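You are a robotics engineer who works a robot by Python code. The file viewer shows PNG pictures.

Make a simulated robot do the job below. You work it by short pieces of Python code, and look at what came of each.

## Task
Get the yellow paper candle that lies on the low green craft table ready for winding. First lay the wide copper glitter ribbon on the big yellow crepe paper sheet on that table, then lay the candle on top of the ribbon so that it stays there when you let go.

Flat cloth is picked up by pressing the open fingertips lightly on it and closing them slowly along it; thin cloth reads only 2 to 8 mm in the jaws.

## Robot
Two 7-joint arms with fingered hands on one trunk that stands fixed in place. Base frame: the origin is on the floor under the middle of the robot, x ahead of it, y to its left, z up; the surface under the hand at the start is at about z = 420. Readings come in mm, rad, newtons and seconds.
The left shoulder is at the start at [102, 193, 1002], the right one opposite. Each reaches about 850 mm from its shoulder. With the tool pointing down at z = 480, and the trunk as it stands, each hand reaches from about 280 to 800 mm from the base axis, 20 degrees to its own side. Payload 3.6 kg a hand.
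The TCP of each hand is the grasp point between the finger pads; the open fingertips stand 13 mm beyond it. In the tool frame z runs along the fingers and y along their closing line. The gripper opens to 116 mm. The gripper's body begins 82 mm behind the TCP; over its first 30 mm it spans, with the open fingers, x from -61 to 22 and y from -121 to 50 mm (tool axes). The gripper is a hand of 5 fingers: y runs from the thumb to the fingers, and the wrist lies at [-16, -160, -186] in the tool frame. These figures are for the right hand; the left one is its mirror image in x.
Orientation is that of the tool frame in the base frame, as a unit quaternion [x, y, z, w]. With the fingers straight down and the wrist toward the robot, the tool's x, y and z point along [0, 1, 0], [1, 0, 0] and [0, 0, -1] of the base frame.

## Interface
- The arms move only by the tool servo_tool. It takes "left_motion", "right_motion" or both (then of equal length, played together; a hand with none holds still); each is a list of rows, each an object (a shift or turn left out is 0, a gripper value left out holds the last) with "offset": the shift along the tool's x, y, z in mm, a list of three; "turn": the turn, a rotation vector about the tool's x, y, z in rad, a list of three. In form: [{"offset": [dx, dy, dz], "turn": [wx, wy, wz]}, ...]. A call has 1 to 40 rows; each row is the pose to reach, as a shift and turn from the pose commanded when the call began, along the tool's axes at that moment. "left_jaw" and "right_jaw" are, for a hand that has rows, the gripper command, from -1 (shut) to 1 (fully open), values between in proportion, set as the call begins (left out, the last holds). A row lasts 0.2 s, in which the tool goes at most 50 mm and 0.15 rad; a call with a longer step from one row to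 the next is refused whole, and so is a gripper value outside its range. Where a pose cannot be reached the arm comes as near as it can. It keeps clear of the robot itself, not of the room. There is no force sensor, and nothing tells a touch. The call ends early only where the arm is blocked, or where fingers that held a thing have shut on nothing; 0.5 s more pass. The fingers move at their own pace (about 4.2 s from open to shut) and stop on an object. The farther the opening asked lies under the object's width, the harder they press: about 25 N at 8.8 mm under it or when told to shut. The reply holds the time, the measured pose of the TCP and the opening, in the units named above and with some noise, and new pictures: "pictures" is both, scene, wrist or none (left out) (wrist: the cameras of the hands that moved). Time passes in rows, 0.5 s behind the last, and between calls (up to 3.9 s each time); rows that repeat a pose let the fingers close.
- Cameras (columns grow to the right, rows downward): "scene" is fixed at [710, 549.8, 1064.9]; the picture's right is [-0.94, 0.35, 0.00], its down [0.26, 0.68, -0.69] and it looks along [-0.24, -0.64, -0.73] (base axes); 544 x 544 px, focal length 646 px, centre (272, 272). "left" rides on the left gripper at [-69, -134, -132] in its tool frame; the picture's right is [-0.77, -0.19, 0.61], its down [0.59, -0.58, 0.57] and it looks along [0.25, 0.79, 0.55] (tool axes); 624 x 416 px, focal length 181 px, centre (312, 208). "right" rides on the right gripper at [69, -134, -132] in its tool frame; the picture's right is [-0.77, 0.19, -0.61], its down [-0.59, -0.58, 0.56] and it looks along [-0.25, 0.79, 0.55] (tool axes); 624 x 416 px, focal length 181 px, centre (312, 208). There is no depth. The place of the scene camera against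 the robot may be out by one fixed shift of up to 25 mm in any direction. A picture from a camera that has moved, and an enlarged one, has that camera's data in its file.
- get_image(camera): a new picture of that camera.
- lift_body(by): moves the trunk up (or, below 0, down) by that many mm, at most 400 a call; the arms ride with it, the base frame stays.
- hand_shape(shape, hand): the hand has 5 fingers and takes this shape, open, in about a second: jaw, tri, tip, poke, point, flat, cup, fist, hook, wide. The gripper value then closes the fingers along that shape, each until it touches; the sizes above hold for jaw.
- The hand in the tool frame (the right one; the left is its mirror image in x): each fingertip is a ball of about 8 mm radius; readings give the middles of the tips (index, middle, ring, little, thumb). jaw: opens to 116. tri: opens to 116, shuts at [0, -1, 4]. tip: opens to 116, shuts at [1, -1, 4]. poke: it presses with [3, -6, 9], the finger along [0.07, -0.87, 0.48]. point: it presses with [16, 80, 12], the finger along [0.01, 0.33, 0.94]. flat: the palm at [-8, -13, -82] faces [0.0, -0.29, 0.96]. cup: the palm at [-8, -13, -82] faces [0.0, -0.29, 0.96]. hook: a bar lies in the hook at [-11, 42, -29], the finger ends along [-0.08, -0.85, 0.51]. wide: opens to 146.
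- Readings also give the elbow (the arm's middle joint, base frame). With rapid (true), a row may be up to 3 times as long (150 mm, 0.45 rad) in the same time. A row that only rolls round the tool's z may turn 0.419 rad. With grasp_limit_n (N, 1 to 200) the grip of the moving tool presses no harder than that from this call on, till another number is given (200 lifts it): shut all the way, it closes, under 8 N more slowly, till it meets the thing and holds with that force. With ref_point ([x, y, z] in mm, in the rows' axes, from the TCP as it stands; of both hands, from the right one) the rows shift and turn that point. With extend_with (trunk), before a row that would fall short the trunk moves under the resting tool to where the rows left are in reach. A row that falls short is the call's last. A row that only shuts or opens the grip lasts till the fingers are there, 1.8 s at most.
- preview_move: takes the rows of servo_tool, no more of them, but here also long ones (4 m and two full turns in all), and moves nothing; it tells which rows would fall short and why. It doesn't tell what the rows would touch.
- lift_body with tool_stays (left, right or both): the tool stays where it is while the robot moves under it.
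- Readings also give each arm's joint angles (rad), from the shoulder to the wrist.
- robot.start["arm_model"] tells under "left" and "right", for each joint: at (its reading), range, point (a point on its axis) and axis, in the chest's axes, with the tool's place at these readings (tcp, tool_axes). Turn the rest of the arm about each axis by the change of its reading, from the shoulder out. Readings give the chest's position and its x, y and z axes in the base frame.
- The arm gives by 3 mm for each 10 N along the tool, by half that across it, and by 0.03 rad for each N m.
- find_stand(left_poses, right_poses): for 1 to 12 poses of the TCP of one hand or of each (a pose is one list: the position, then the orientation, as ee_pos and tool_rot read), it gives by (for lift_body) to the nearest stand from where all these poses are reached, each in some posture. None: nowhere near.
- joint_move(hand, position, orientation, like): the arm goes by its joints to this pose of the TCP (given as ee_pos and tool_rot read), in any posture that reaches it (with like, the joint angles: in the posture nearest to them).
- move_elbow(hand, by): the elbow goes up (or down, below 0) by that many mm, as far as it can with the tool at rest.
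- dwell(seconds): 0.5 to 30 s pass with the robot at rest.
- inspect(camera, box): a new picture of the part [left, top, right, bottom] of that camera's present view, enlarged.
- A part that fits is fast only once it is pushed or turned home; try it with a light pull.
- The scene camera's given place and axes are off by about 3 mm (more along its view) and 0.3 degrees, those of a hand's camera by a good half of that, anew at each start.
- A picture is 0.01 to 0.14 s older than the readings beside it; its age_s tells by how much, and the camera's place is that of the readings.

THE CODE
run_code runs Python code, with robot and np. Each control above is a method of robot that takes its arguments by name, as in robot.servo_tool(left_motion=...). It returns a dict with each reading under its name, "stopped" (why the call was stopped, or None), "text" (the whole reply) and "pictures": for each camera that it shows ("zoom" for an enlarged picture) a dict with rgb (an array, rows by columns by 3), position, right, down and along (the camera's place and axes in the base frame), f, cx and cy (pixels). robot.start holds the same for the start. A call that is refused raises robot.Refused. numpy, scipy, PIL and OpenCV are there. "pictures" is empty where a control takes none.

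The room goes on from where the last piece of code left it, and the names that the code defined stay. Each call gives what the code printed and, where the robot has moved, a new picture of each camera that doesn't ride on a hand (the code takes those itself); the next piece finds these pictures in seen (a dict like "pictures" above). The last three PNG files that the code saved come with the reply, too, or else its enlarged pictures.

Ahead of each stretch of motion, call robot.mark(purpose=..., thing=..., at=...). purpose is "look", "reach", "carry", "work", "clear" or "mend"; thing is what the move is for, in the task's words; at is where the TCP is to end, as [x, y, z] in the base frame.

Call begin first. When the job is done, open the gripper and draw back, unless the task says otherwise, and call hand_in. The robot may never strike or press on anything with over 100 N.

Request:
begin()

```text
The code runs in /workdir/runs/start0.
time_s: 0.0
left_ee_pos: [465.6, 251.9, 692.8]
left_tool_rot: [0.708, 0.706, 0.0, 0.0]
left_width: 116.0
left_shape: jaw
left_fingertips: [[-8.9, 65.5, 4.7], [10.2, 65.5, 4.8], [28.4, 66.0, 0.3], [43.6, 65.8, -19.4], [0.0, -67.1, 4.1]]
left_joint angles: [0.028, 0.641, 0.091, 2.485, 0.368, -1.342, 0.463]
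left_elbow: [70.7, 381.9, 752.4]
right_ee_pos: [582.4, -128.4, 682.3]
right_tool_rot: [0.707, 0.707, -0.001, 0.0]
right_width: 116.0
right_shape: jaw
right_fingertips: [[8.8, 66.8, 5.3], [-10.1, 66.0, 5.0], [-27.6, 65.2, 0.0], [-45.0, 65.8, -20.4], [-0.2, -66.9, 3.9]]
right_joint angles: [0.593, 0.616, -0.429, 2.136, 0.143, -1.456, 0.787]
right_elbow: [240.4, -343.6, 757.9]
trunk travel left (down, up): [-200.0, 563.0]
chest position: [81.1, -0.2, 1007.1]
chest axes: [[0.9619, -0.0002, -0.2733], [0.0002, 1.0, -0.0001], [0.2733, 0.0, 0.9619]]
at 0 s; pictures: scene
```

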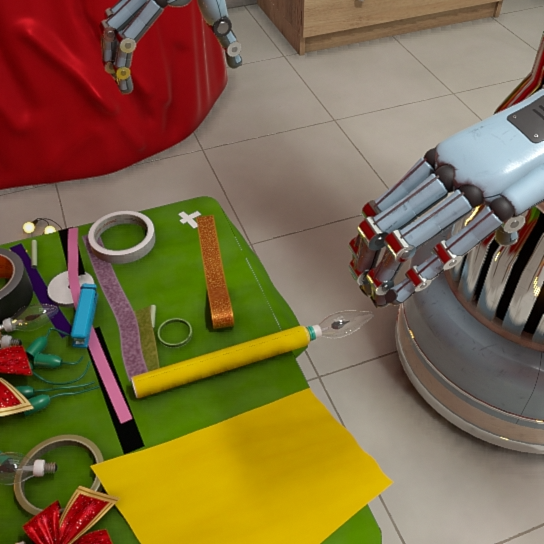

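```python
from PIL import Image
import json
print(robot.start.keys())
print(robot.start['arm_model'])
P={}
for c in ['scene','left','right']:
    r=robot.get_image(camera=c)
    p=r['pictures'][c]; P[c]=p
    print(c,{k:v for k,v in p.items() if k!='rgb'})
    im=Image.fromarray(p['rgb']); im.resize((im.width*2,im.height*2),Image.LANCZOS).save(c+'.png')
print(r['text'])
```

```text
dict_keys(['stopped', 'text', 'time_s', 'left_ee_pos', 'left_tool_rot', 'left_width', 'left_shape', 'left_fingertips', 'left_joint angles', 'left_elbow', 'right_ee_pos', 'right_tool_rot', 'right_width', 'right_shape', 'right_fingertips', 'right_joint angles', 'right_elbow', 'trunk travel left (down, up)', 'chest position', 'chest axes', 'pictures', 'arm_model'])
{'left': {'at': [0.02723, 0.64088, 0.08988, 2.485, 0.36861, -1.34286, 0.46199], 'range': [[-1.15192, 2.96706], [-0.40143, 2.56563], [-2.56563, 2.56563], [0.03491, 2.51327], [-2.86234, 2.86234], [-2.00713, 2.00713], [-3.00197, 3.00197]], 'point': [[19.6, 124.5, 0.1], [20.2, 192.5, 0.1], [22.6, 248.5, -74.9], [57.2, 380.9, -247.6], [134.8, 353.0, -197.0], [249.7, 267.9, -63.2], [299.0, 267.9, -87.4]], 'axis': [[0.0001, -0.9553, -0.2956], [0.9996, -0.008, 0.0263], [-0.0258, -0.5979, 0.8011], [0.0991, -0.799, -0.5931], [-0.5868, 0.4345, -0.6833], [-0.1972, -0.8951, -0.3999], [-0.8977, 0.0009, 0.4407]], 'slides': [False, False, False, False, False, False, False], 'tcp': [454.6, 251.5, -198.7], 'tool_axes': [[0.0009, 1.0, -0.0003], [0.962, -0.0007, 0.2732], [0.2732, -0.0005, -0.962]]}, 'right': {'at': [0.59271, 0.61628, -0.42987, 2.13663, 0.14277, -1.45526, 0.78627], 'range': [[-1.15192, 2.96706], [-0.40143, 2.56563], [-2.56563, 2.56563], [0.03491, 2.51327], [-2.86234, 2.86234], [-2.00713, 2.00713], [-3.00197, 3.00197]], 'point': [[19.6, -124.7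, 0.0], [30.9, -191.7, 3.3], [80.6, -241.3, -58.5], [220.7, -342.6, -195.2], [284.7, -283.0, -153.9], [365.5, -145.2, -40.6], [414.9, -145.2, -64.9]], 'axis': [[-0.0001, -0.9554, 0.2954], [-0.8292, -0.1651, -0.534], [0.5312, -0.53, -0.661], [0.1875, -0.6873, 0.7018], [0.4126, 0.7034, 0.5787], [0.3124, -0.7061, 0.6355], [0.8975, 0.0002, -0.441]], 'slides': [False, False, False, False, False, False, False], 'tcp': [570.4, -129.0, -176.2], 'tool_axes': [[-0.0005, 1.0, -0.0004], [0.9621, 0.0005, 0.2728], [0.2728, -0.0003, -0.9621]]}}
scene {'position': array([ 710. ,  549.8, 1064.9]), 'right': array([-0.9361,  0.3517,  0.    ]), 'down': array([ 0.256 ,  0.6814, -0.6857]), 'along': array([-0.2411, -0.6419, -0.7279]), 'f': 645.8, 'cx': 272.0, 'cy': 272.0, 'age_s': 0.096}
left {'position': array([331.4, 183.2, 822.8]), 'right': array([-0.1883, -0.7693, -0.6104]), 'down': array([-0.5761,  0.59  , -0.5657]), 'along': array([ 0.7953,  0.2451, -0.5543]), 'f': 181.2, 'cx': 312.0, 'cy': 208.0, 'age_s': 0.033}
right {'position': array([449.5, -61.4, 814.7]), 'right': array([ 0.1874, -0.7689,  0.6114]), 'down': array([-0.5782, -0.5894, -0.5641]), 'along': array([ 0.7941, -0.2478, -0.555 ]), 'f': 181.2, 'cx': 312.0, 'cy': 208.0, 'age_s': 0.022}
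taken
at 0 s; pictures: scene.png, left.png, right.png
```

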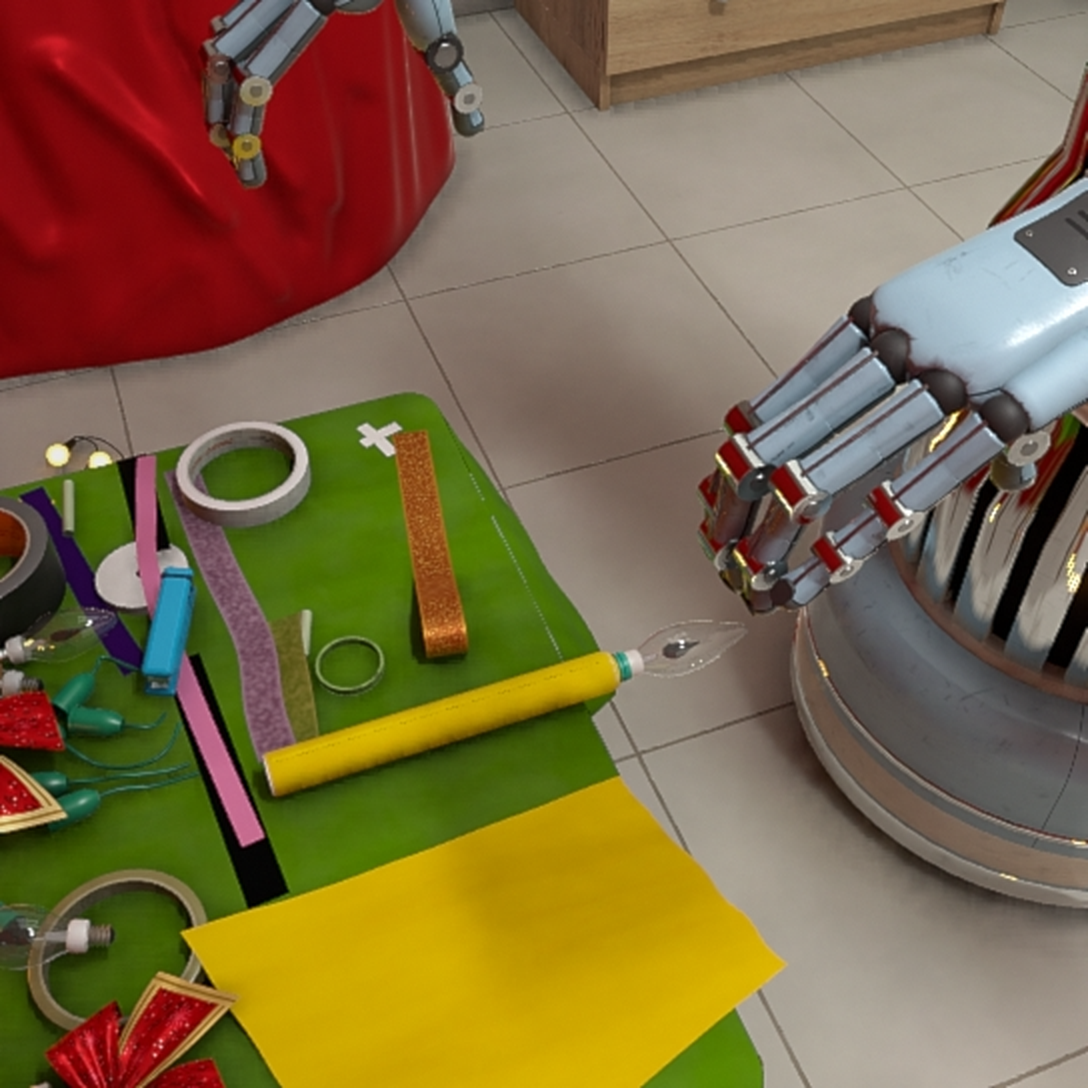

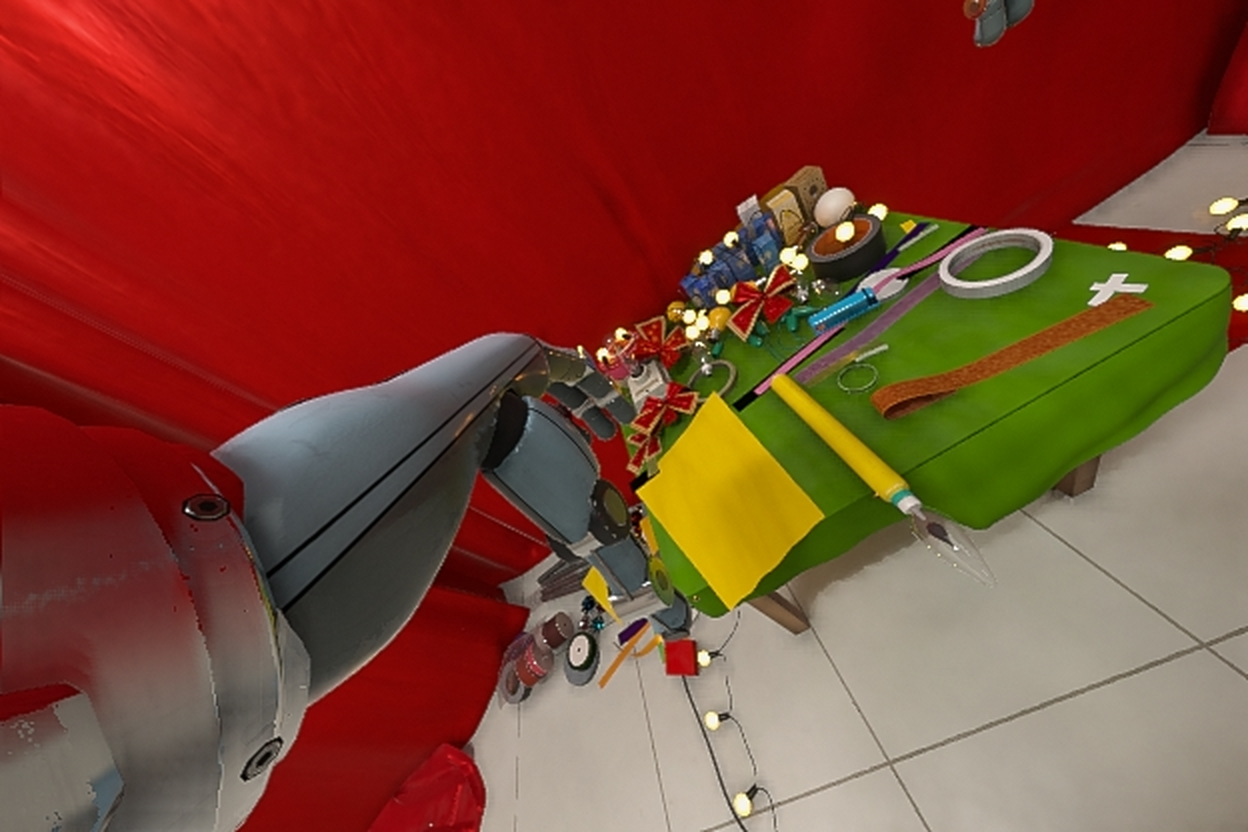

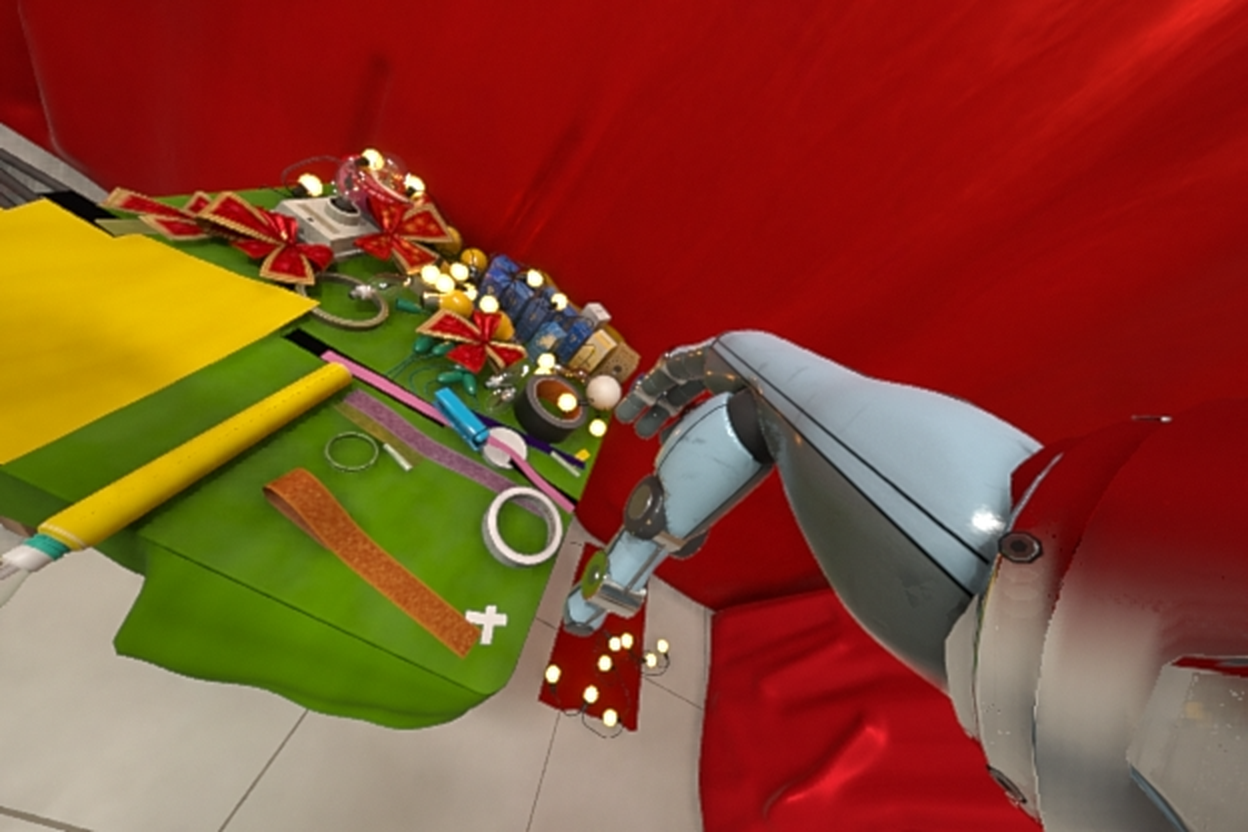

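```python
Z={}
for c,b in [('scene',[160,200,300,340]),('left',[420,125,600,245]),('right',[110,220,275,340])]:
    r=robot.inspect(camera=c,box=b)
    p=r['pictures']['zoom']; Z[c]=p
    print(c,p['rgb'].shape,{k:v for k,v in p.items() if k!='rgb'})
    Image.fromarray(p['rgb']).save('z'+c+'.png')
```

```text
scene (544, 544, 3) {'position': array([ 710. ,  549.8, 1064.9]), 'right': array([-0.9361,  0.3517,  0.    ]), 'down': array([ 0.256 ,  0.6814, -0.6857]), 'along': array([-0.2411, -0.6419, -0.7279]), 'f': 2509.6, 'cx': 435.2, 'cy': 279.8, 'age_s': 0.096}
left (416, 624, 3) {'position': array([331.4, 183.2, 822.8]), 'right': array([-0.1883, -0.7693, -0.6104]), 'down': array([-0.5761,  0.59  , -0.5657]), 'along': array([ 0.7953,  0.2451, -0.5543]), 'f': 628.3, 'cx': -374.4, 'cy': 287.7, 'age_s': 0.033}
right (416, 624, 3) {'position': array([449.5, -61.4, 814.7]), 'right': array([ 0.1874, -0.7689,  0.6114]), 'down': array([-0.5782, -0.5894, -0.5641]), 'along': array([ 0.7941, -0.2478, -0.555 ]), 'f': 628.3, 'cx': 726.3, 'cy': -41.6, 'age_s': 0.022}
at 0 s; pictures: zscene.png, zleft.png, zright.png
```

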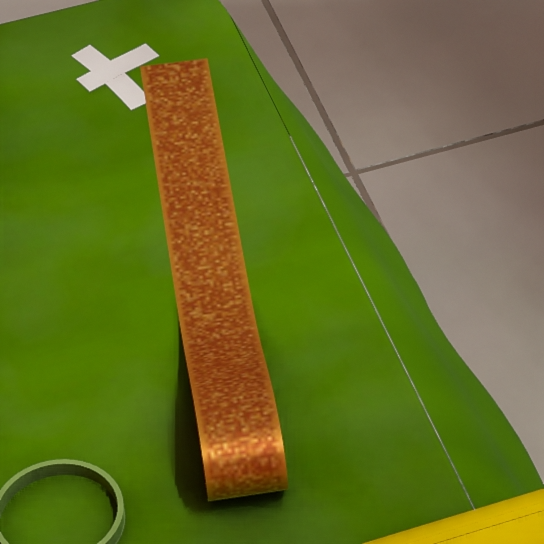

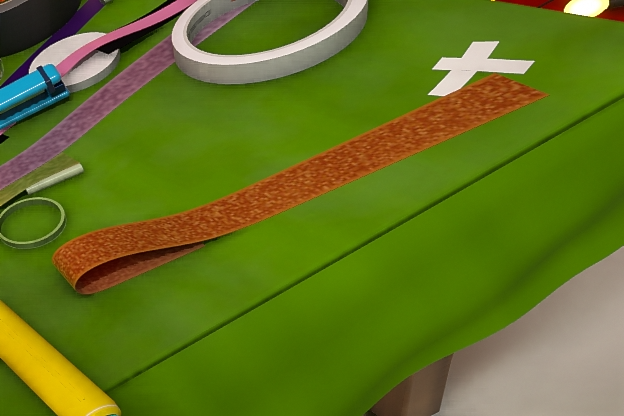

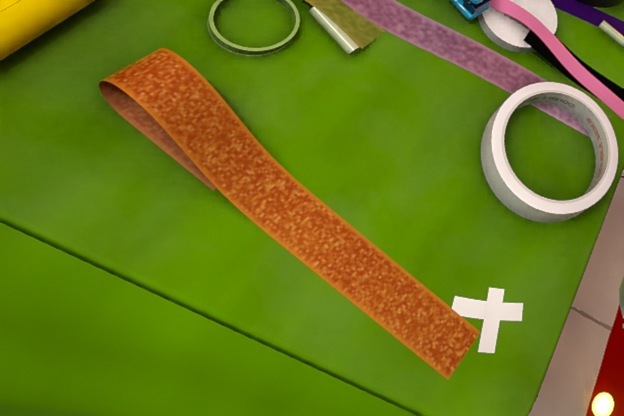

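```python
def ray(p,u,v):
    d=np.array(p['along'])+np.array(p['right'])*(u-p['cx'])/p['f']+np.array(p['down'])*(v-p['cy'])/p['f']
    return np.array(p['position'],float),d/np.linalg.norm(d)
def onz(p,u,v,z):
    o,d=ray(p,u,v); return o+d*(z-o[2])/d[2]
def tri(*obs):
    A=np.zeros((3,3));b=np.zeros(3);R=[]
    for p,u,v in obs:
        o,d=ray(p,u,v);M=np.eye(3)-np.outer(d,d);A+=M;b+=M@o;R.append((o,M))
    x=np.linalg.solve(A,b)
    return x.round(1),[round(float(np.linalg.norm(M@(x-o))),1) for o,M in R]
def proj(p,x):
    d=np.array(x)-p['position']; z=d@p['along']
    return np.array([p['cx']+p['f']*(d@p['right'])/z,p['cy']+p['f']*(d@p['down'])/z])
np.set_printoptions(precision=2,suppress=True)
pts={'tail_near':((207,59),(547,95),(448,378)),
'tail_far':((141,66),(495,74),(480,333)),
'cross1':((151,43),(534,61),(495,353)),
'cross_c':((113,72),(474,65),(492,311)),
'cross2':((132,110),(428,94),(455,296)),
'cross3':((91,44),(499,41),(523,304))}
for k,(s,l,r_) in pts.items():
    print(k,'LR',tri((Z['left'],*l),(Z['right'],*r_)),'all',tri((Z['scene'],*s),(Z['left'],*l),(Z['right'],*r_)))
    print('   z420',onz(Z['scene'],*s,420),onz(Z['left'],*l,420),onz(Z['right'],*r_,420))
print('under end',tri((Z['left'],203,246),(Z['right'],213,190)))
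for c,b in [('scene',[120,270,390,420]),('left',[370,175,520,305]),('right',[0,170,190,305])]:
    r=robot.inspect(camera=c,box=b)
    p=r['pictures']['zoom']; Z[c+'2']=p
    print(c,p['rgb'].shape)
    Image.fromarray(p['rgb']).save('z'+c+'.png')
```

```text
tail_near LR (array([ 559.2, -163.8,  406.4]), [0.7, 0.7]) all (array([ 546.8, -151.3,  429.2]), [7.1, 4.9, 8.9])
   z420 [ 537.56 -159.11  420.  ] [ 551.07 -152.7   420.  ] [ 556.16 -160.14  420.  ]
tail_far LR (array([ 584.8, -169.4,  405.5]), [0.7, 0.7]) all (array([ 570.9, -156.2,  429.1]), [6.7, 5.1, 8.8])
   z420 [ 562.45 -164.16  420.  ] [ 575.34 -157.36  420.  ] [ 580.69 -165.32  420.  ]
cross1 LR (array([ 579.6, -182.5,  405.2]), [0.6, 0.6]) all (array([ 564.7, -167.2,  430.5]), [7.7, 5.2, 9.7])
   z420 [ 555.15 -175.64  420.  ] [ 570.24 -169.71  420.  ] [ 575.45 -177.93  420.  ]
cross_c LR (array([ 596. , -170.1,  407.3]), [1.7, 1.7]) all (array([ 581.7, -157.1,  429.7]), [6.9, 4.3, 9.2])
   z420 [ 573.44 -164.63  420.  ] [ 586.22 -159.69  420.  ] [ 592.99 -166.16  420.  ]
cross2 LR (array([ 594.9, -146.2,  407.1]), [0.9, 0.9]) all (array([ 580.9, -134.7,  429. ]), [7.0, 4.6, 8.9])
   z420 [ 572.48 -141.46  420.  ] [ 585.85 -136.16  420.  ] [ 591.08 -143.18  420.  ]
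cross3 LR (array([ 603.3, -186.5,  408.5]), [5.0, 5.0]) all (array([ 586.6, -170.6,  434.3]), [7.3, 5.5, 11.9])
   z420 [ 577.06 -183.25  420.  ] [ 590.59 -177.05  420.  ] [ 603.73 -181.4   420.  ]
under end (array([586.4,  -9.3, 408.3]), [0.9, 0.9])
scene (544, 544, 3)
left (416, 624, 3)
right (416, 624, 3)
at 0 s; pictures: zscene.png, zleft.png, zright.png
```

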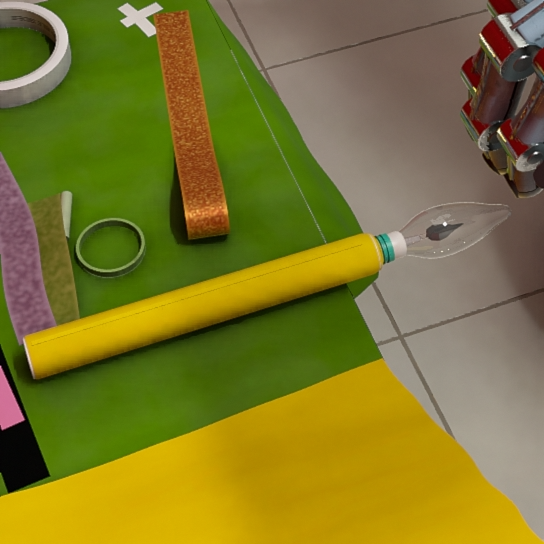

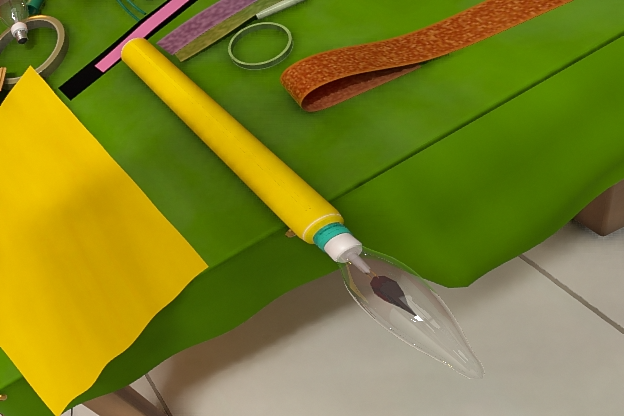

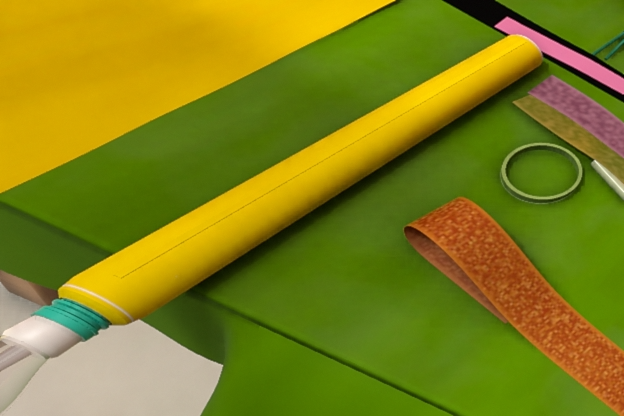

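```python
from scipy.spatial.transform import Rotation as Rot
from PIL import ImageDraw
def tips(r,h):
    R=Rot.from_quat(r[h+'_tool_rot']); return np.array(r[h+'_ee_pos'])+R.apply(np.array(r[h+'_fingertips']))
def overlay(p,pts,name,rad=8,scale=2):
    im=Image.fromarray(p['rgb']); im=im.resize((im.width*scale,im.height*scale),Image.LANCZOS); d=ImageDraw.Draw(im)
    for i,x in enumerate(pts):
        u,v=proj(p,x)*scale; z=(np.array(x)-p['position'])@p['along']; rr=rad*p['f']/z*scale
        if z<=0: continue
        d.ellipse([u-rr,v-rr,u+rr,v+rr],outline=(0,255,255)); d.text((u,v),str(i),fill=(255,255,0))
    im.save(name)
r=robot.inspect(camera='scene',box=[90,0,260,170]); Z['sR']=r['pictures']['zoom']; tR=tips(r,'right'); overlay(Z['sR'],tR,'a.png')
r=robot.inspect(camera='scene',box=[340,150,540,350]); Z['sL']=r['pictures']['zoom']; tL=tips(r,'left'); overlay(Z['sL'],tL,'b.png')
r=robot.inspect(camera='left',box=[450,0,555,70]); Z['lR']=r['pictures']['zoom']; overlay(Z['lR'],tR,'c.png')
print(tR,tL)
```

```text
Traceback (most recent call last):
  File "code4", line 13, in <module>
    r=robot.inspect(camera='scene',box=[90,0,260,170]); Z['sR']=r['pictures']['zoom']; tR=tips(r,'right'); overlay(Z['sR'],tR,'a.png')
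                                                                                          ~~~~^^^^^^^^^^^
  File "code4", line 5, in tips
    R=Rot.from_quat(r[h+'_tool_rot']); return np.array(r[h+'_ee_pos'])+R.apply(np.array(r[h+'_fingertips']))
                    ~^^^^^^^^^^^^^^^
KeyError: 'right_tool_rot'
at 0 s; pictures: 011_zoom.png
```

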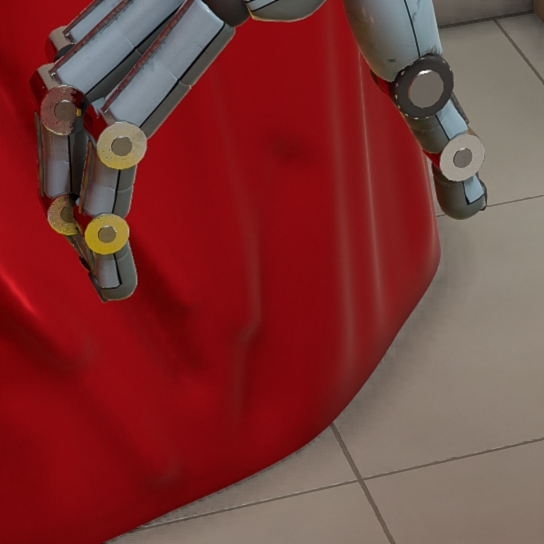

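```python
S=robot.start
tR=tips(S,'right'); overlay(Z['sR'],tR,'a.png')
r=robot.inspect(camera='scene',box=[340,150,540,350]); Z['sL']=r['pictures']['zoom']; tL=tips(S,'left'); overlay(Z['sL'],tL,'b.png')
r=robot.inspect(camera='left',box=[450,0,555,70]); Z['lR']=r['pictures']['zoom']; overlay(Z['lR'],tR,'c.png')
print(tR,tL)
```

```text
[[ 649.19 -119.61  676.89]
 [ 648.39 -138.51  677.22]
 [ 647.6  -156.    682.25]
 [ 648.23 -173.37  702.67]
 [ 515.49 -128.61  678.49]] [[531.07 242.81 688.1 ]
 [531.13 261.91 688.  ]
 [531.68 280.11 692.5 ]
 [531.52 295.31 712.2 ]
 [398.5  252.09 688.7 ]]
at 0 s; pictures: a.png, b.png, c.png
```

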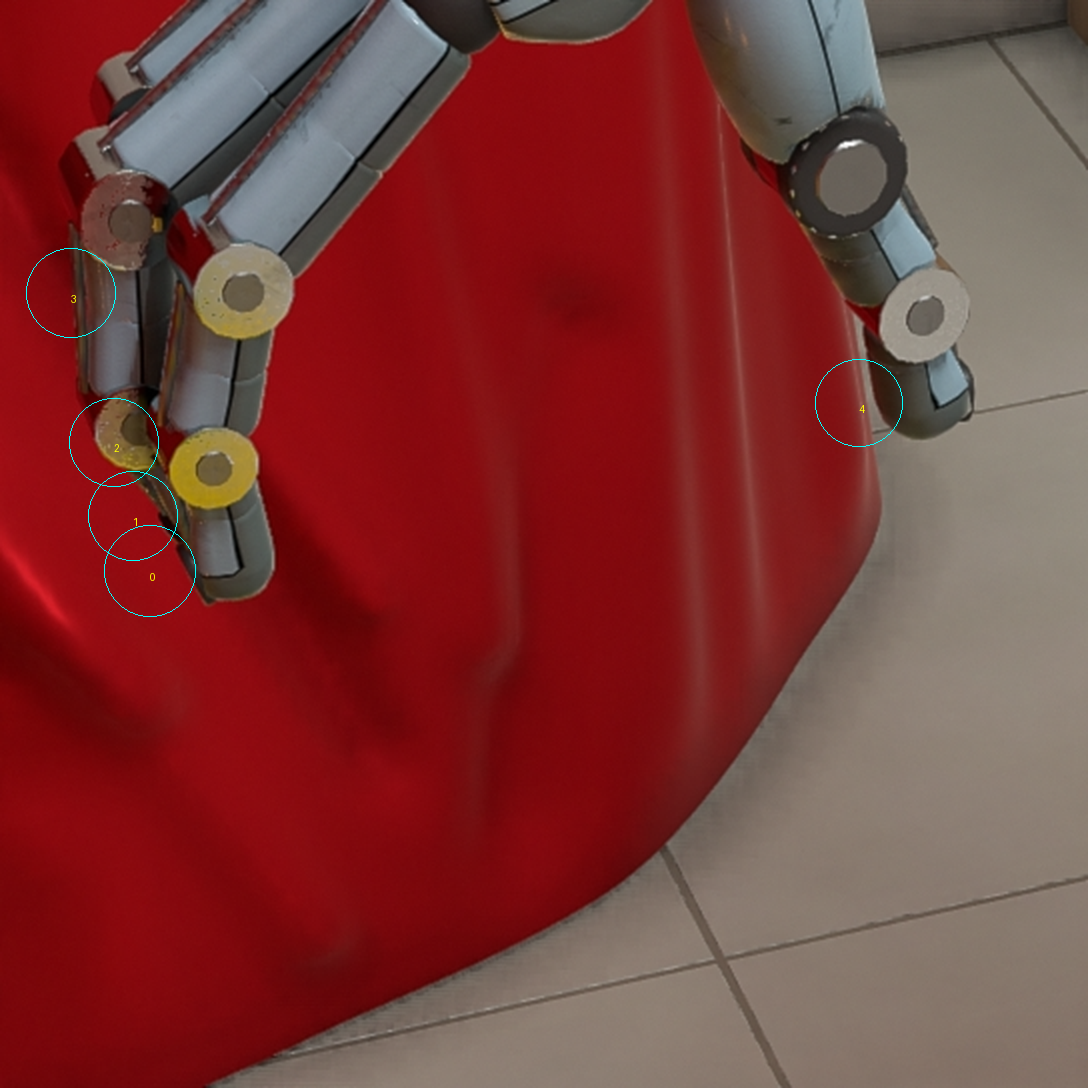

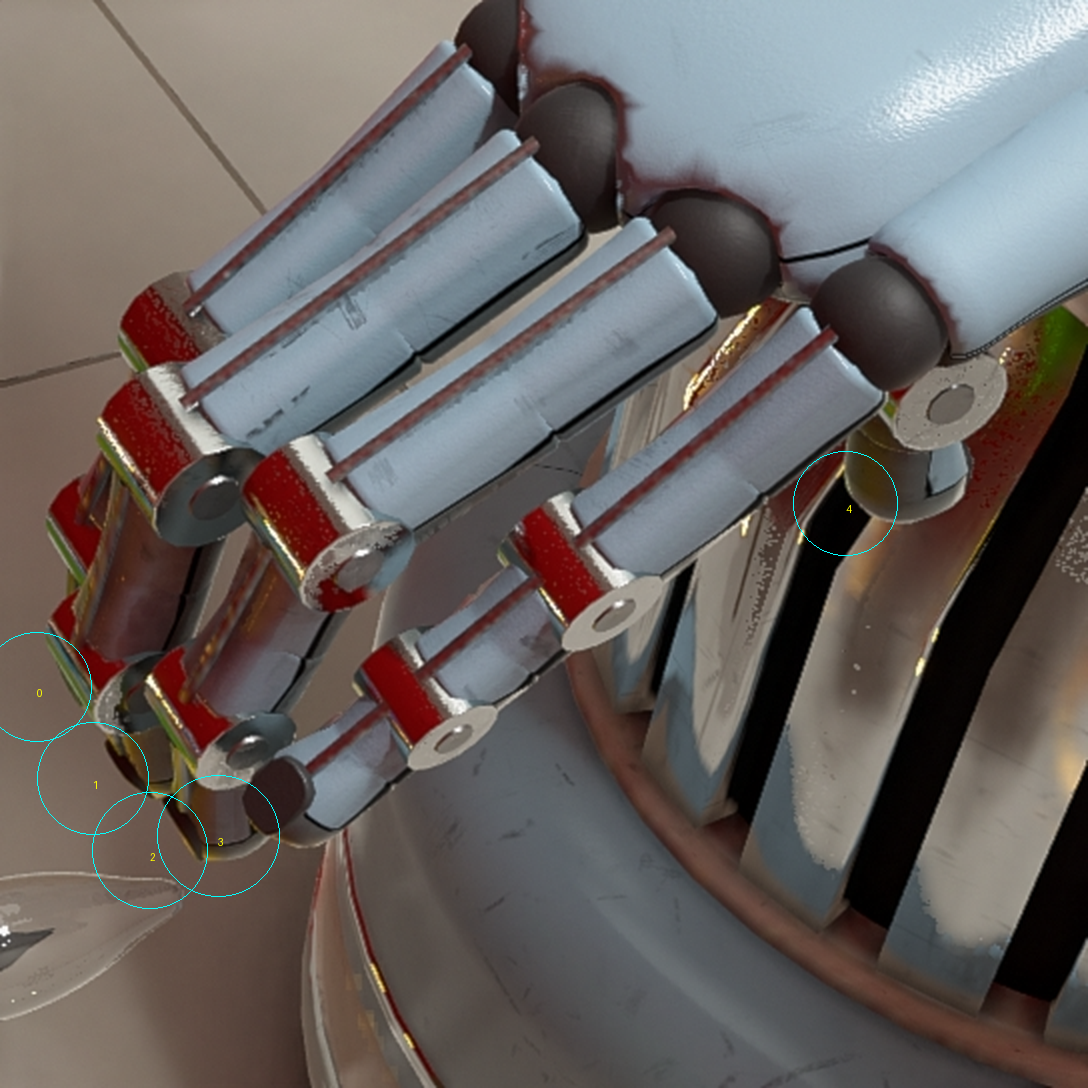

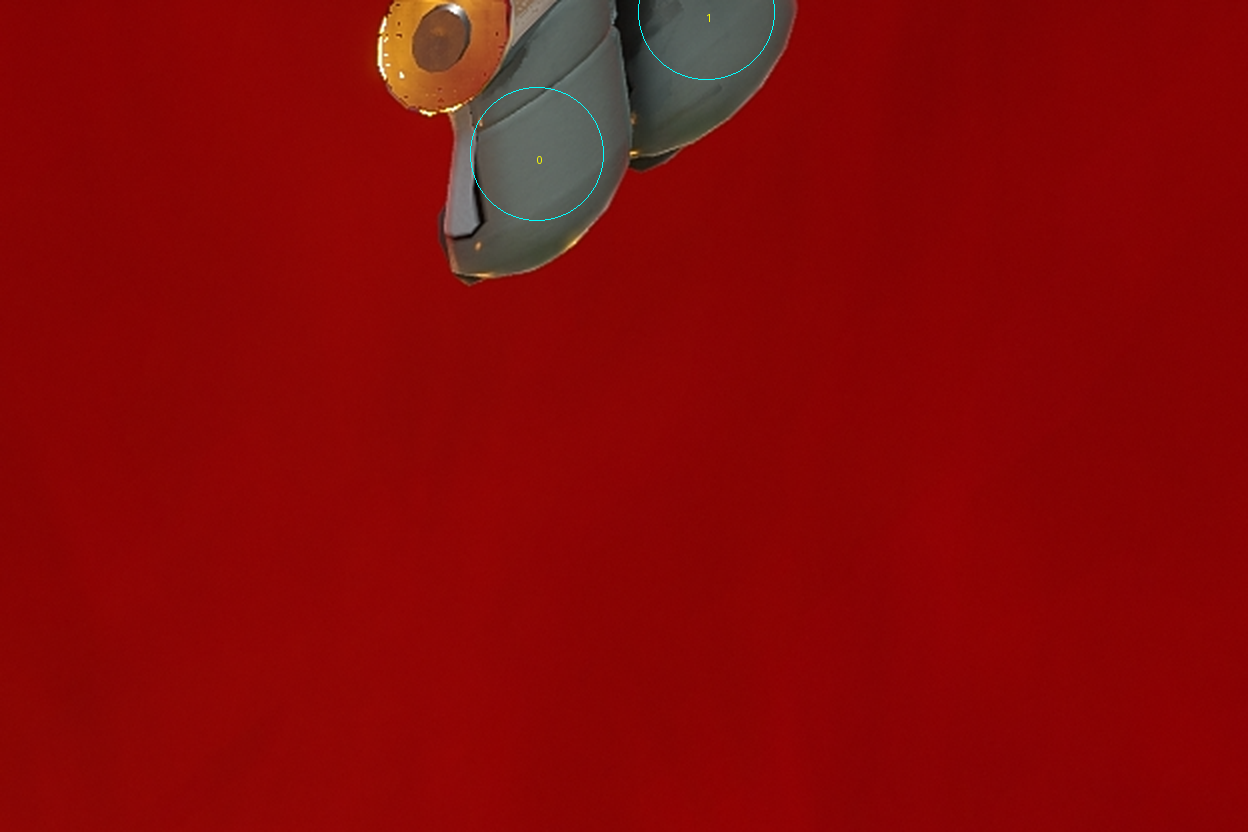

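```python
for c,b in [('scene',[70,290,250,470]),('left',[345,155,465,235]),('right',[120,135,270,260])]:
    r=robot.inspect(camera=c,box=b)
    p=r['pictures']['zoom']; Z[c+'3']=p
    im=Image.fromarray(p['rgb']); im.resize((im.width*2,im.height*2),Image.LANCZOS).save('z'+c+'.png')
```

```text
at 0 s; pictures: zscene.png, zleft.png, zright.png
```

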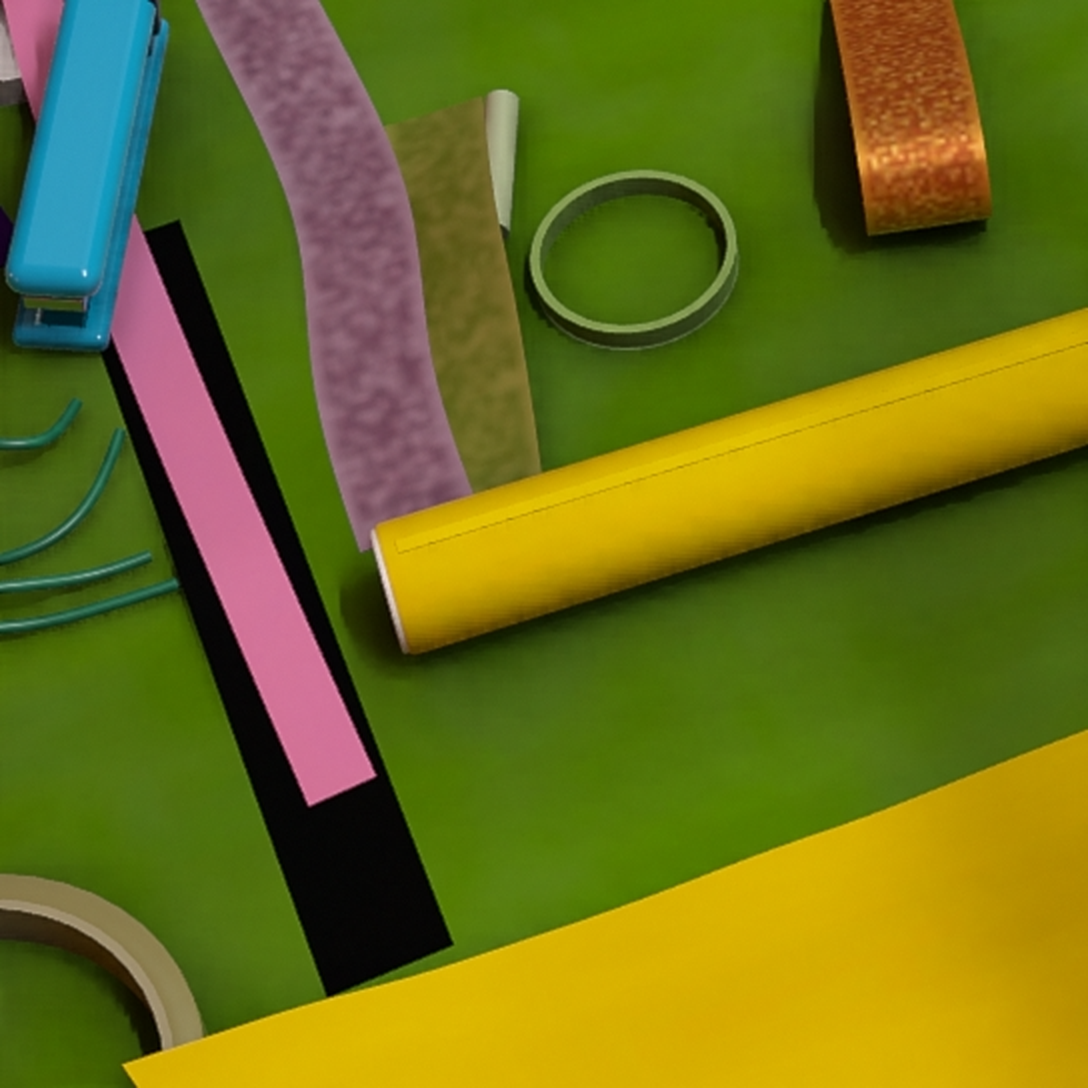

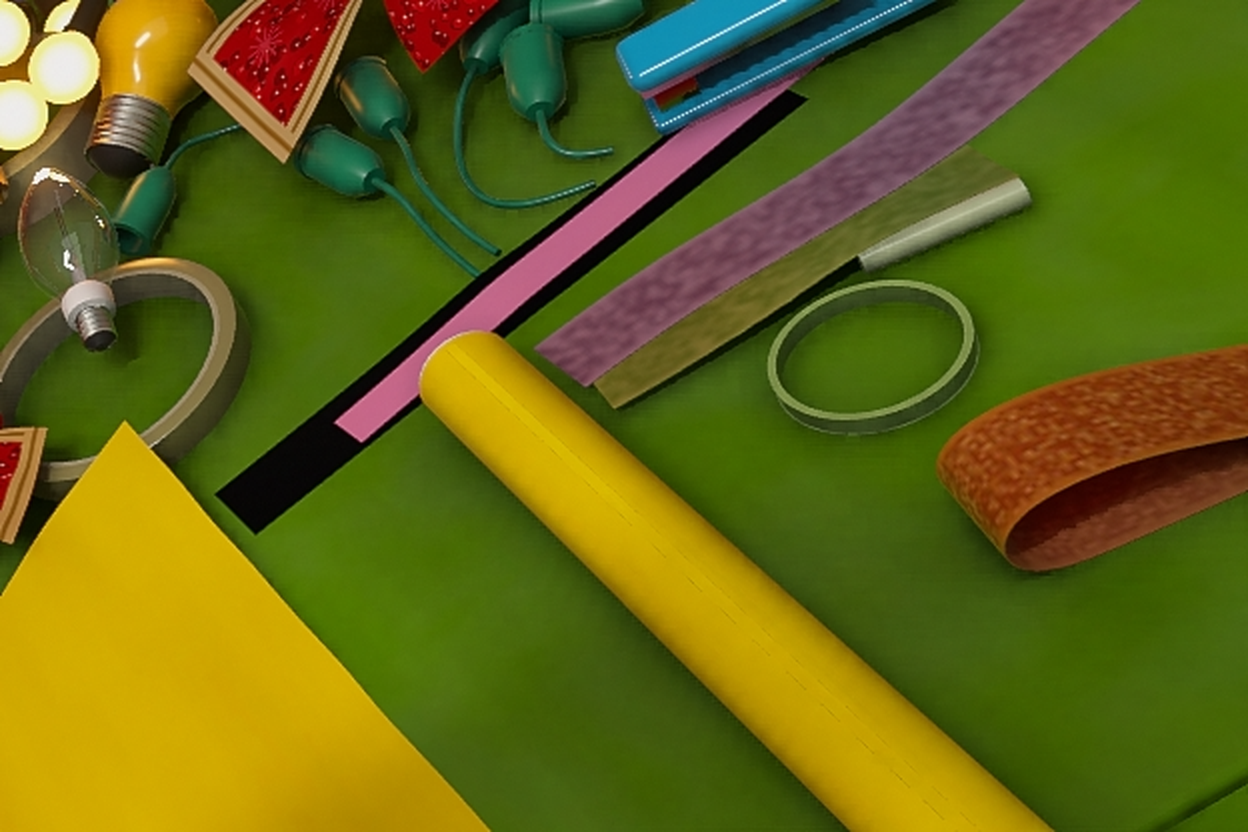

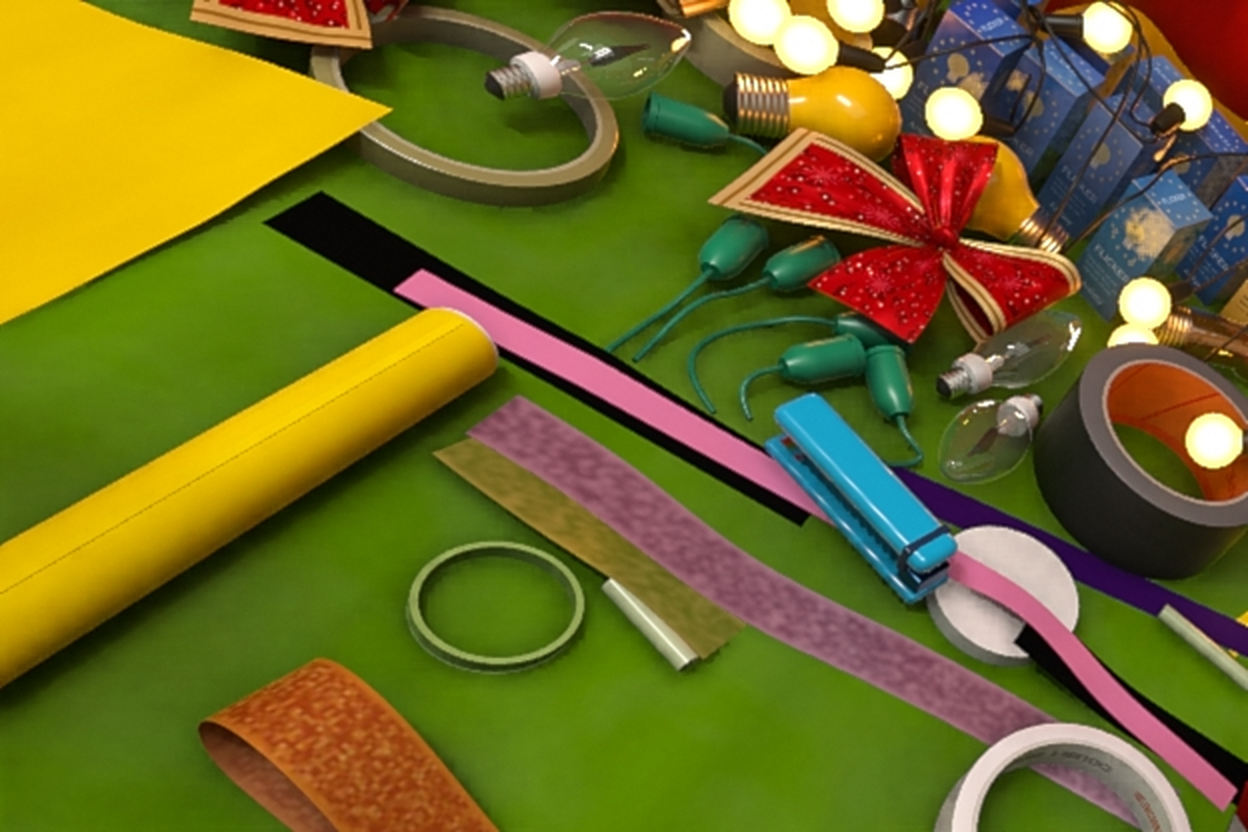

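```python
from scipy.optimize import least_squares
OBS=[] # (point, cam, pic, u, v, sigma_px)
def add(k,cam,p,u,v,s=1.0): OBS.append((k,cam,p,u,v,s))
for k,(s,l,r_) in pts.items():
    if k in('cross3',): continue
    sg=3 if k in('cross_c','cross2') else 1.5
    add(k,'scene',Z['scene'],*s,sg);add(k,'left',Z['left'],*l,sg);add(k,'right',Z['right'],*r_,sg)
p3={'blk1':((454,944),(257,534),(263,223)),'blk2':((329,997),(215,494),(323,191)),'blk3':((179,220),(808,98),(802,526)),
'pink1':((377,775),(361,442),(394,291)),'pink2':((309,806),(334,423),(422,270)),
'sheetfar':((122,1064),(126,420),(392,110)),'purp':((360,551),(535,348),(519,395)),'ring':((634,252),(872,350),(496,603))}
for k,(s,l,r_) in p3.items():
    for c,q in zip(['scene','left','right'],(s,l,r_)): add(k,c,Z[c+'3'],q[0]/2,q[1]/2,1)
add('sheetnear','scene',Z['scene2'],383,359,1.5);add('sheetnear','left',Z['left2'],207,266,1.5)
add('bulb','scene',Z['scene2'],510,210,2);add('bulb','left',Z['left2'],481,378,2)
KN={'Rth':tR[4],'Rix':tR[0],'Lth':tL[4],'Lring':tL[2],'Llit':tL[3]}
add('Rth','scene',Z['sR'],919/2,389/2,4);add('Rix','scene',Z['sR'],227/2,552/2,4)
add('Lth','scene',Z['sL'],904/2,465/2,4);add('Lring','scene',Z['sL'],228/2,800/2,6);add('Llit','scene',Z['sL'],303/2,788/2,6)
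add('Rix','left',Z['lR'],533/2,188/2,10)
FLAT=['cross1','cross_c','cross2','blk1','blk2','blk3']
def corr(p,c):
    q=dict(p); A=np.array([p['right'],p['down'],p['along']]).T
    q['position']=np.array(p['position'])+A@c[:3]
    B=A@Rot.from_rotvec(c[3:]).as_matrix()
    q['right'],q['down'],q['along']=B.T
    return q
def BA(verbose=True):
    names=sorted({o[0] for o in OBS}-set(KN)); cams=['scene','left','right']
    x0=[np.zeros(18),[410]]+[tri(*[(o[2],o[3],o[4]) for o in OBS if o[0]==n])[0] for n in names]
    x0=np.concatenate(x0)
    def f(x):
        C={c:x[6*i:6*i+6] for i,c in enumerate(cams)}; X=dict(KN); X.update({n:x[19+3*i:22+3*i] for i,n in enumerate(names)})
        res=[]
        for k,c,p,u,v,s in OBS: res+=list((proj(corr(p,C[c]),X[k])-[u,v])/s)
        res+=list(C['scene'][:3]/14)+list(C['scene'][3:]/0.005)
        for c in cams[1:]: res+=list(C[c][:3]/[1.8,1.8,2.5])+list(C[c][3:]/0.003)
        for n in FLAT: res.append((X[n][2]-x[18]-0.4)/0.4)
        return np.array(res)
    s=least_squares(f,x0,x_scale='jac',loss='soft_l1',f_scale=2)
    cov=np.linalg.inv(s.jac.T@s.jac)
    C={c:s.x[6*i:6*i+6] for i,c in enumerate(cams)}; X={n:s.x[19+3*i:22+3*i] for i,n in enumerate(names)}
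    if verbose:
        print('table',s.x[18],np.sqrt(cov[18,18]),'cost',s.cost)
        for c in C: print(c,C[c][:3],np.degrees(C[c][3:]))
        for n in X: print(n,X[n])
        rr=f(s.x)
        for i,o in enumerate(OBS):
            if np.abs(rr[2*i:2*i+2]).max()>2: print('res',o[0],o[1],rr[2*i:2*i+2])
    return C,X,s.x[18]
C,X,ZT=BA()
```

```text
table 418.42612123894406 2.1290291041916922 cost 12.477247438278788
scene [-11.11   3.83  -8.74] [-0.19 -0.15  0.32]
left [-1.06 -0.66 -1.77] [ 0.06  0.07 -0.08]
right [-2.15  1.01 -2.25] [-0.01 -0.27 -0.  ]
blk1 [735.31 179.47 418.8 ]
blk2 [758.89 181.7  418.8 ]
blk3 [751.41  -6.1  418.81]
bulb [421.25 109.52 430.43]
cross1 [ 571.2  -173.89  418.94]
cross2 [ 587.54 -140.07  418.8 ]
cross_c [ 588.46 -163.69  418.8 ]
pink1 [740.84 140.62 419.41]
pink2 [754.15 142.48 419.21]
purp [733.11  89.76 418.75]
ring [663.59  40.6  423.49]
sheetfar [794.24 189.71 433.04]
sheetnear [536.41 175.81 419.38]
tail_far [ 577.47 -162.5   418.28]
tail_near [ 552.62 -157.28  418.5 ]
at 0 s; pictures: none, as the robot has not moved
```

```python
import cv2
def cz(k): 
    c='scene' if k.startswith('s') else 'left' if k.startswith('l') else 'right'
    return corr(Z[k],C[c])
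def ortho(p,z,x0,x1,y0,y1,s=2,name=None):
    xs=np.arange(x1,x0,-1/s); ys=np.arange(y1,y0,-1/s)
    G=np.stack(np.meshgrid(xs,ys,indexing='ij')+ (np.full((len(xs),len(ys)),z),) if isinstance(np.meshgrid(xs,ys),tuple) else list(np.meshgrid(xs,ys,indexing='ij'))+[np.full((len(xs),len(ys)),z)],-1)-p['position']
    d=G@p['along']; u=p['cx']+p['f']*(G@p['right'])/d-0.5; v=p['cy']+p['f']*(G@p['down'])/d-0.5
    u[d<=0]=-9
    im=Image.fromarray(cv2.remap(p['rgb'],u.astype('f'),v.astype('f'),cv2.INTER_CUBIC)); dr=ImageDraw.Draw(im,'RGBA')
    for x in range(int(np.ceil(x0/50)*50),int(x1),50): dr.line([0,(x1-x)*s,im.width,(x1-x)*s],fill=(255,255,255,90)); dr.text((2,(x1-x)*s),str(x))
    for y in range(int(np.ceil(y0/50)*50),int(y1),50): dr.line([(y1-y)*s,0,(y1-y)*s,im.height],fill=(255,255,255,90)); dr.text(((y1-y)*s,2),str(y))
    if name: im.save(name)
    return im
for c in P: ortho(corr(P[c],C[c]),419,380,880,-250,500,1.6,'o'+c+'.png')
print('under end',tri((cz('left'),203,246),(cz('right'),213,190)), onz(cz('right'),213,190,419))
# near edge plane through tail_near and under end
a=X['tail_near']; b=onz(cz('right'),213,190,419.5); dr=(b-a);dr[2]=0;dr/=np.linalg.norm(dr); n=np.array([dr[1],-dr[0],0]); print(dr,n,np.degrees(np.arctan2(dr[0],dr[1])))
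def onplane(p,u,v,a,n):
    o,d=ray(p,u,v); return o+d*((a-o)@n)/(d@n)
for u,v in [(1248,440),(1150,455),(1080,480),(1030,510),(1006,545),(1015,565),(1040,571),(1100,553),(1248,487)]:
    q=onplane(cz('left3'),u/2,v/2,a,n); print('L',q,(q-a)@dr)
for u,v in [(448,378),(330,285),(250,220),(213,185),(180,143),(140,100),(110,81),(99,86),(105,101),(150,140)]:
    q=onplane(cz('right'),u,v,a,n); print('R',q,(q-a)@dr)
print('width',(X['tail_far']-a)@n)
```

```text
under end (array([579.9,  -7.1, 418.1]), [0.3, 0.3]) [579.26  -7.41 419.  ]
[0.17 0.98 0.  ] [ 0.98 -0.17  0.  ] 10.021670577377224
L [583.37  16.72 434.56] 176.69737356286092
L [586.26  33.05 443.43] 193.28068875875817
L [588.46  45.53 445.54] 205.95147099371624
L [590.19  55.28 443.39] 215.8589138157548
L [591.25  61.31 435.94] 221.98349141755315
L [591.21  61.05 428.31] 221.72114001165812
L [590.53  57.23 422.76] 217.83828112301785
L [588.57  46.13 419.95] 206.56763637157476
L [583.69  18.53 420.07] 178.53573042389982
R [ 552.61 -157.34  418.36] -0.053190598466112377
R [566.16 -80.66 417.46] 77.80575373069048
R [575.08 -30.17 418.91] 129.07951961691424
R [579.26  -6.52 424.63] 153.10144811991782
R [583.14  15.44 440.04] 175.40110780805267
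R [587.36  39.32 450.23] 199.65341192374368
R [590.23  55.52 445.63] 216.10248710846807
R [591.16  60.79 432.64] 221.45358200326416
R [590.44  56.72 422.6 ] 217.31801157501442
R [585.75  30.17 419.38] 190.35737716128682
width 25.376785466695065
at 0 s; pictures: oscene.png, oleft.png, oright.png
```

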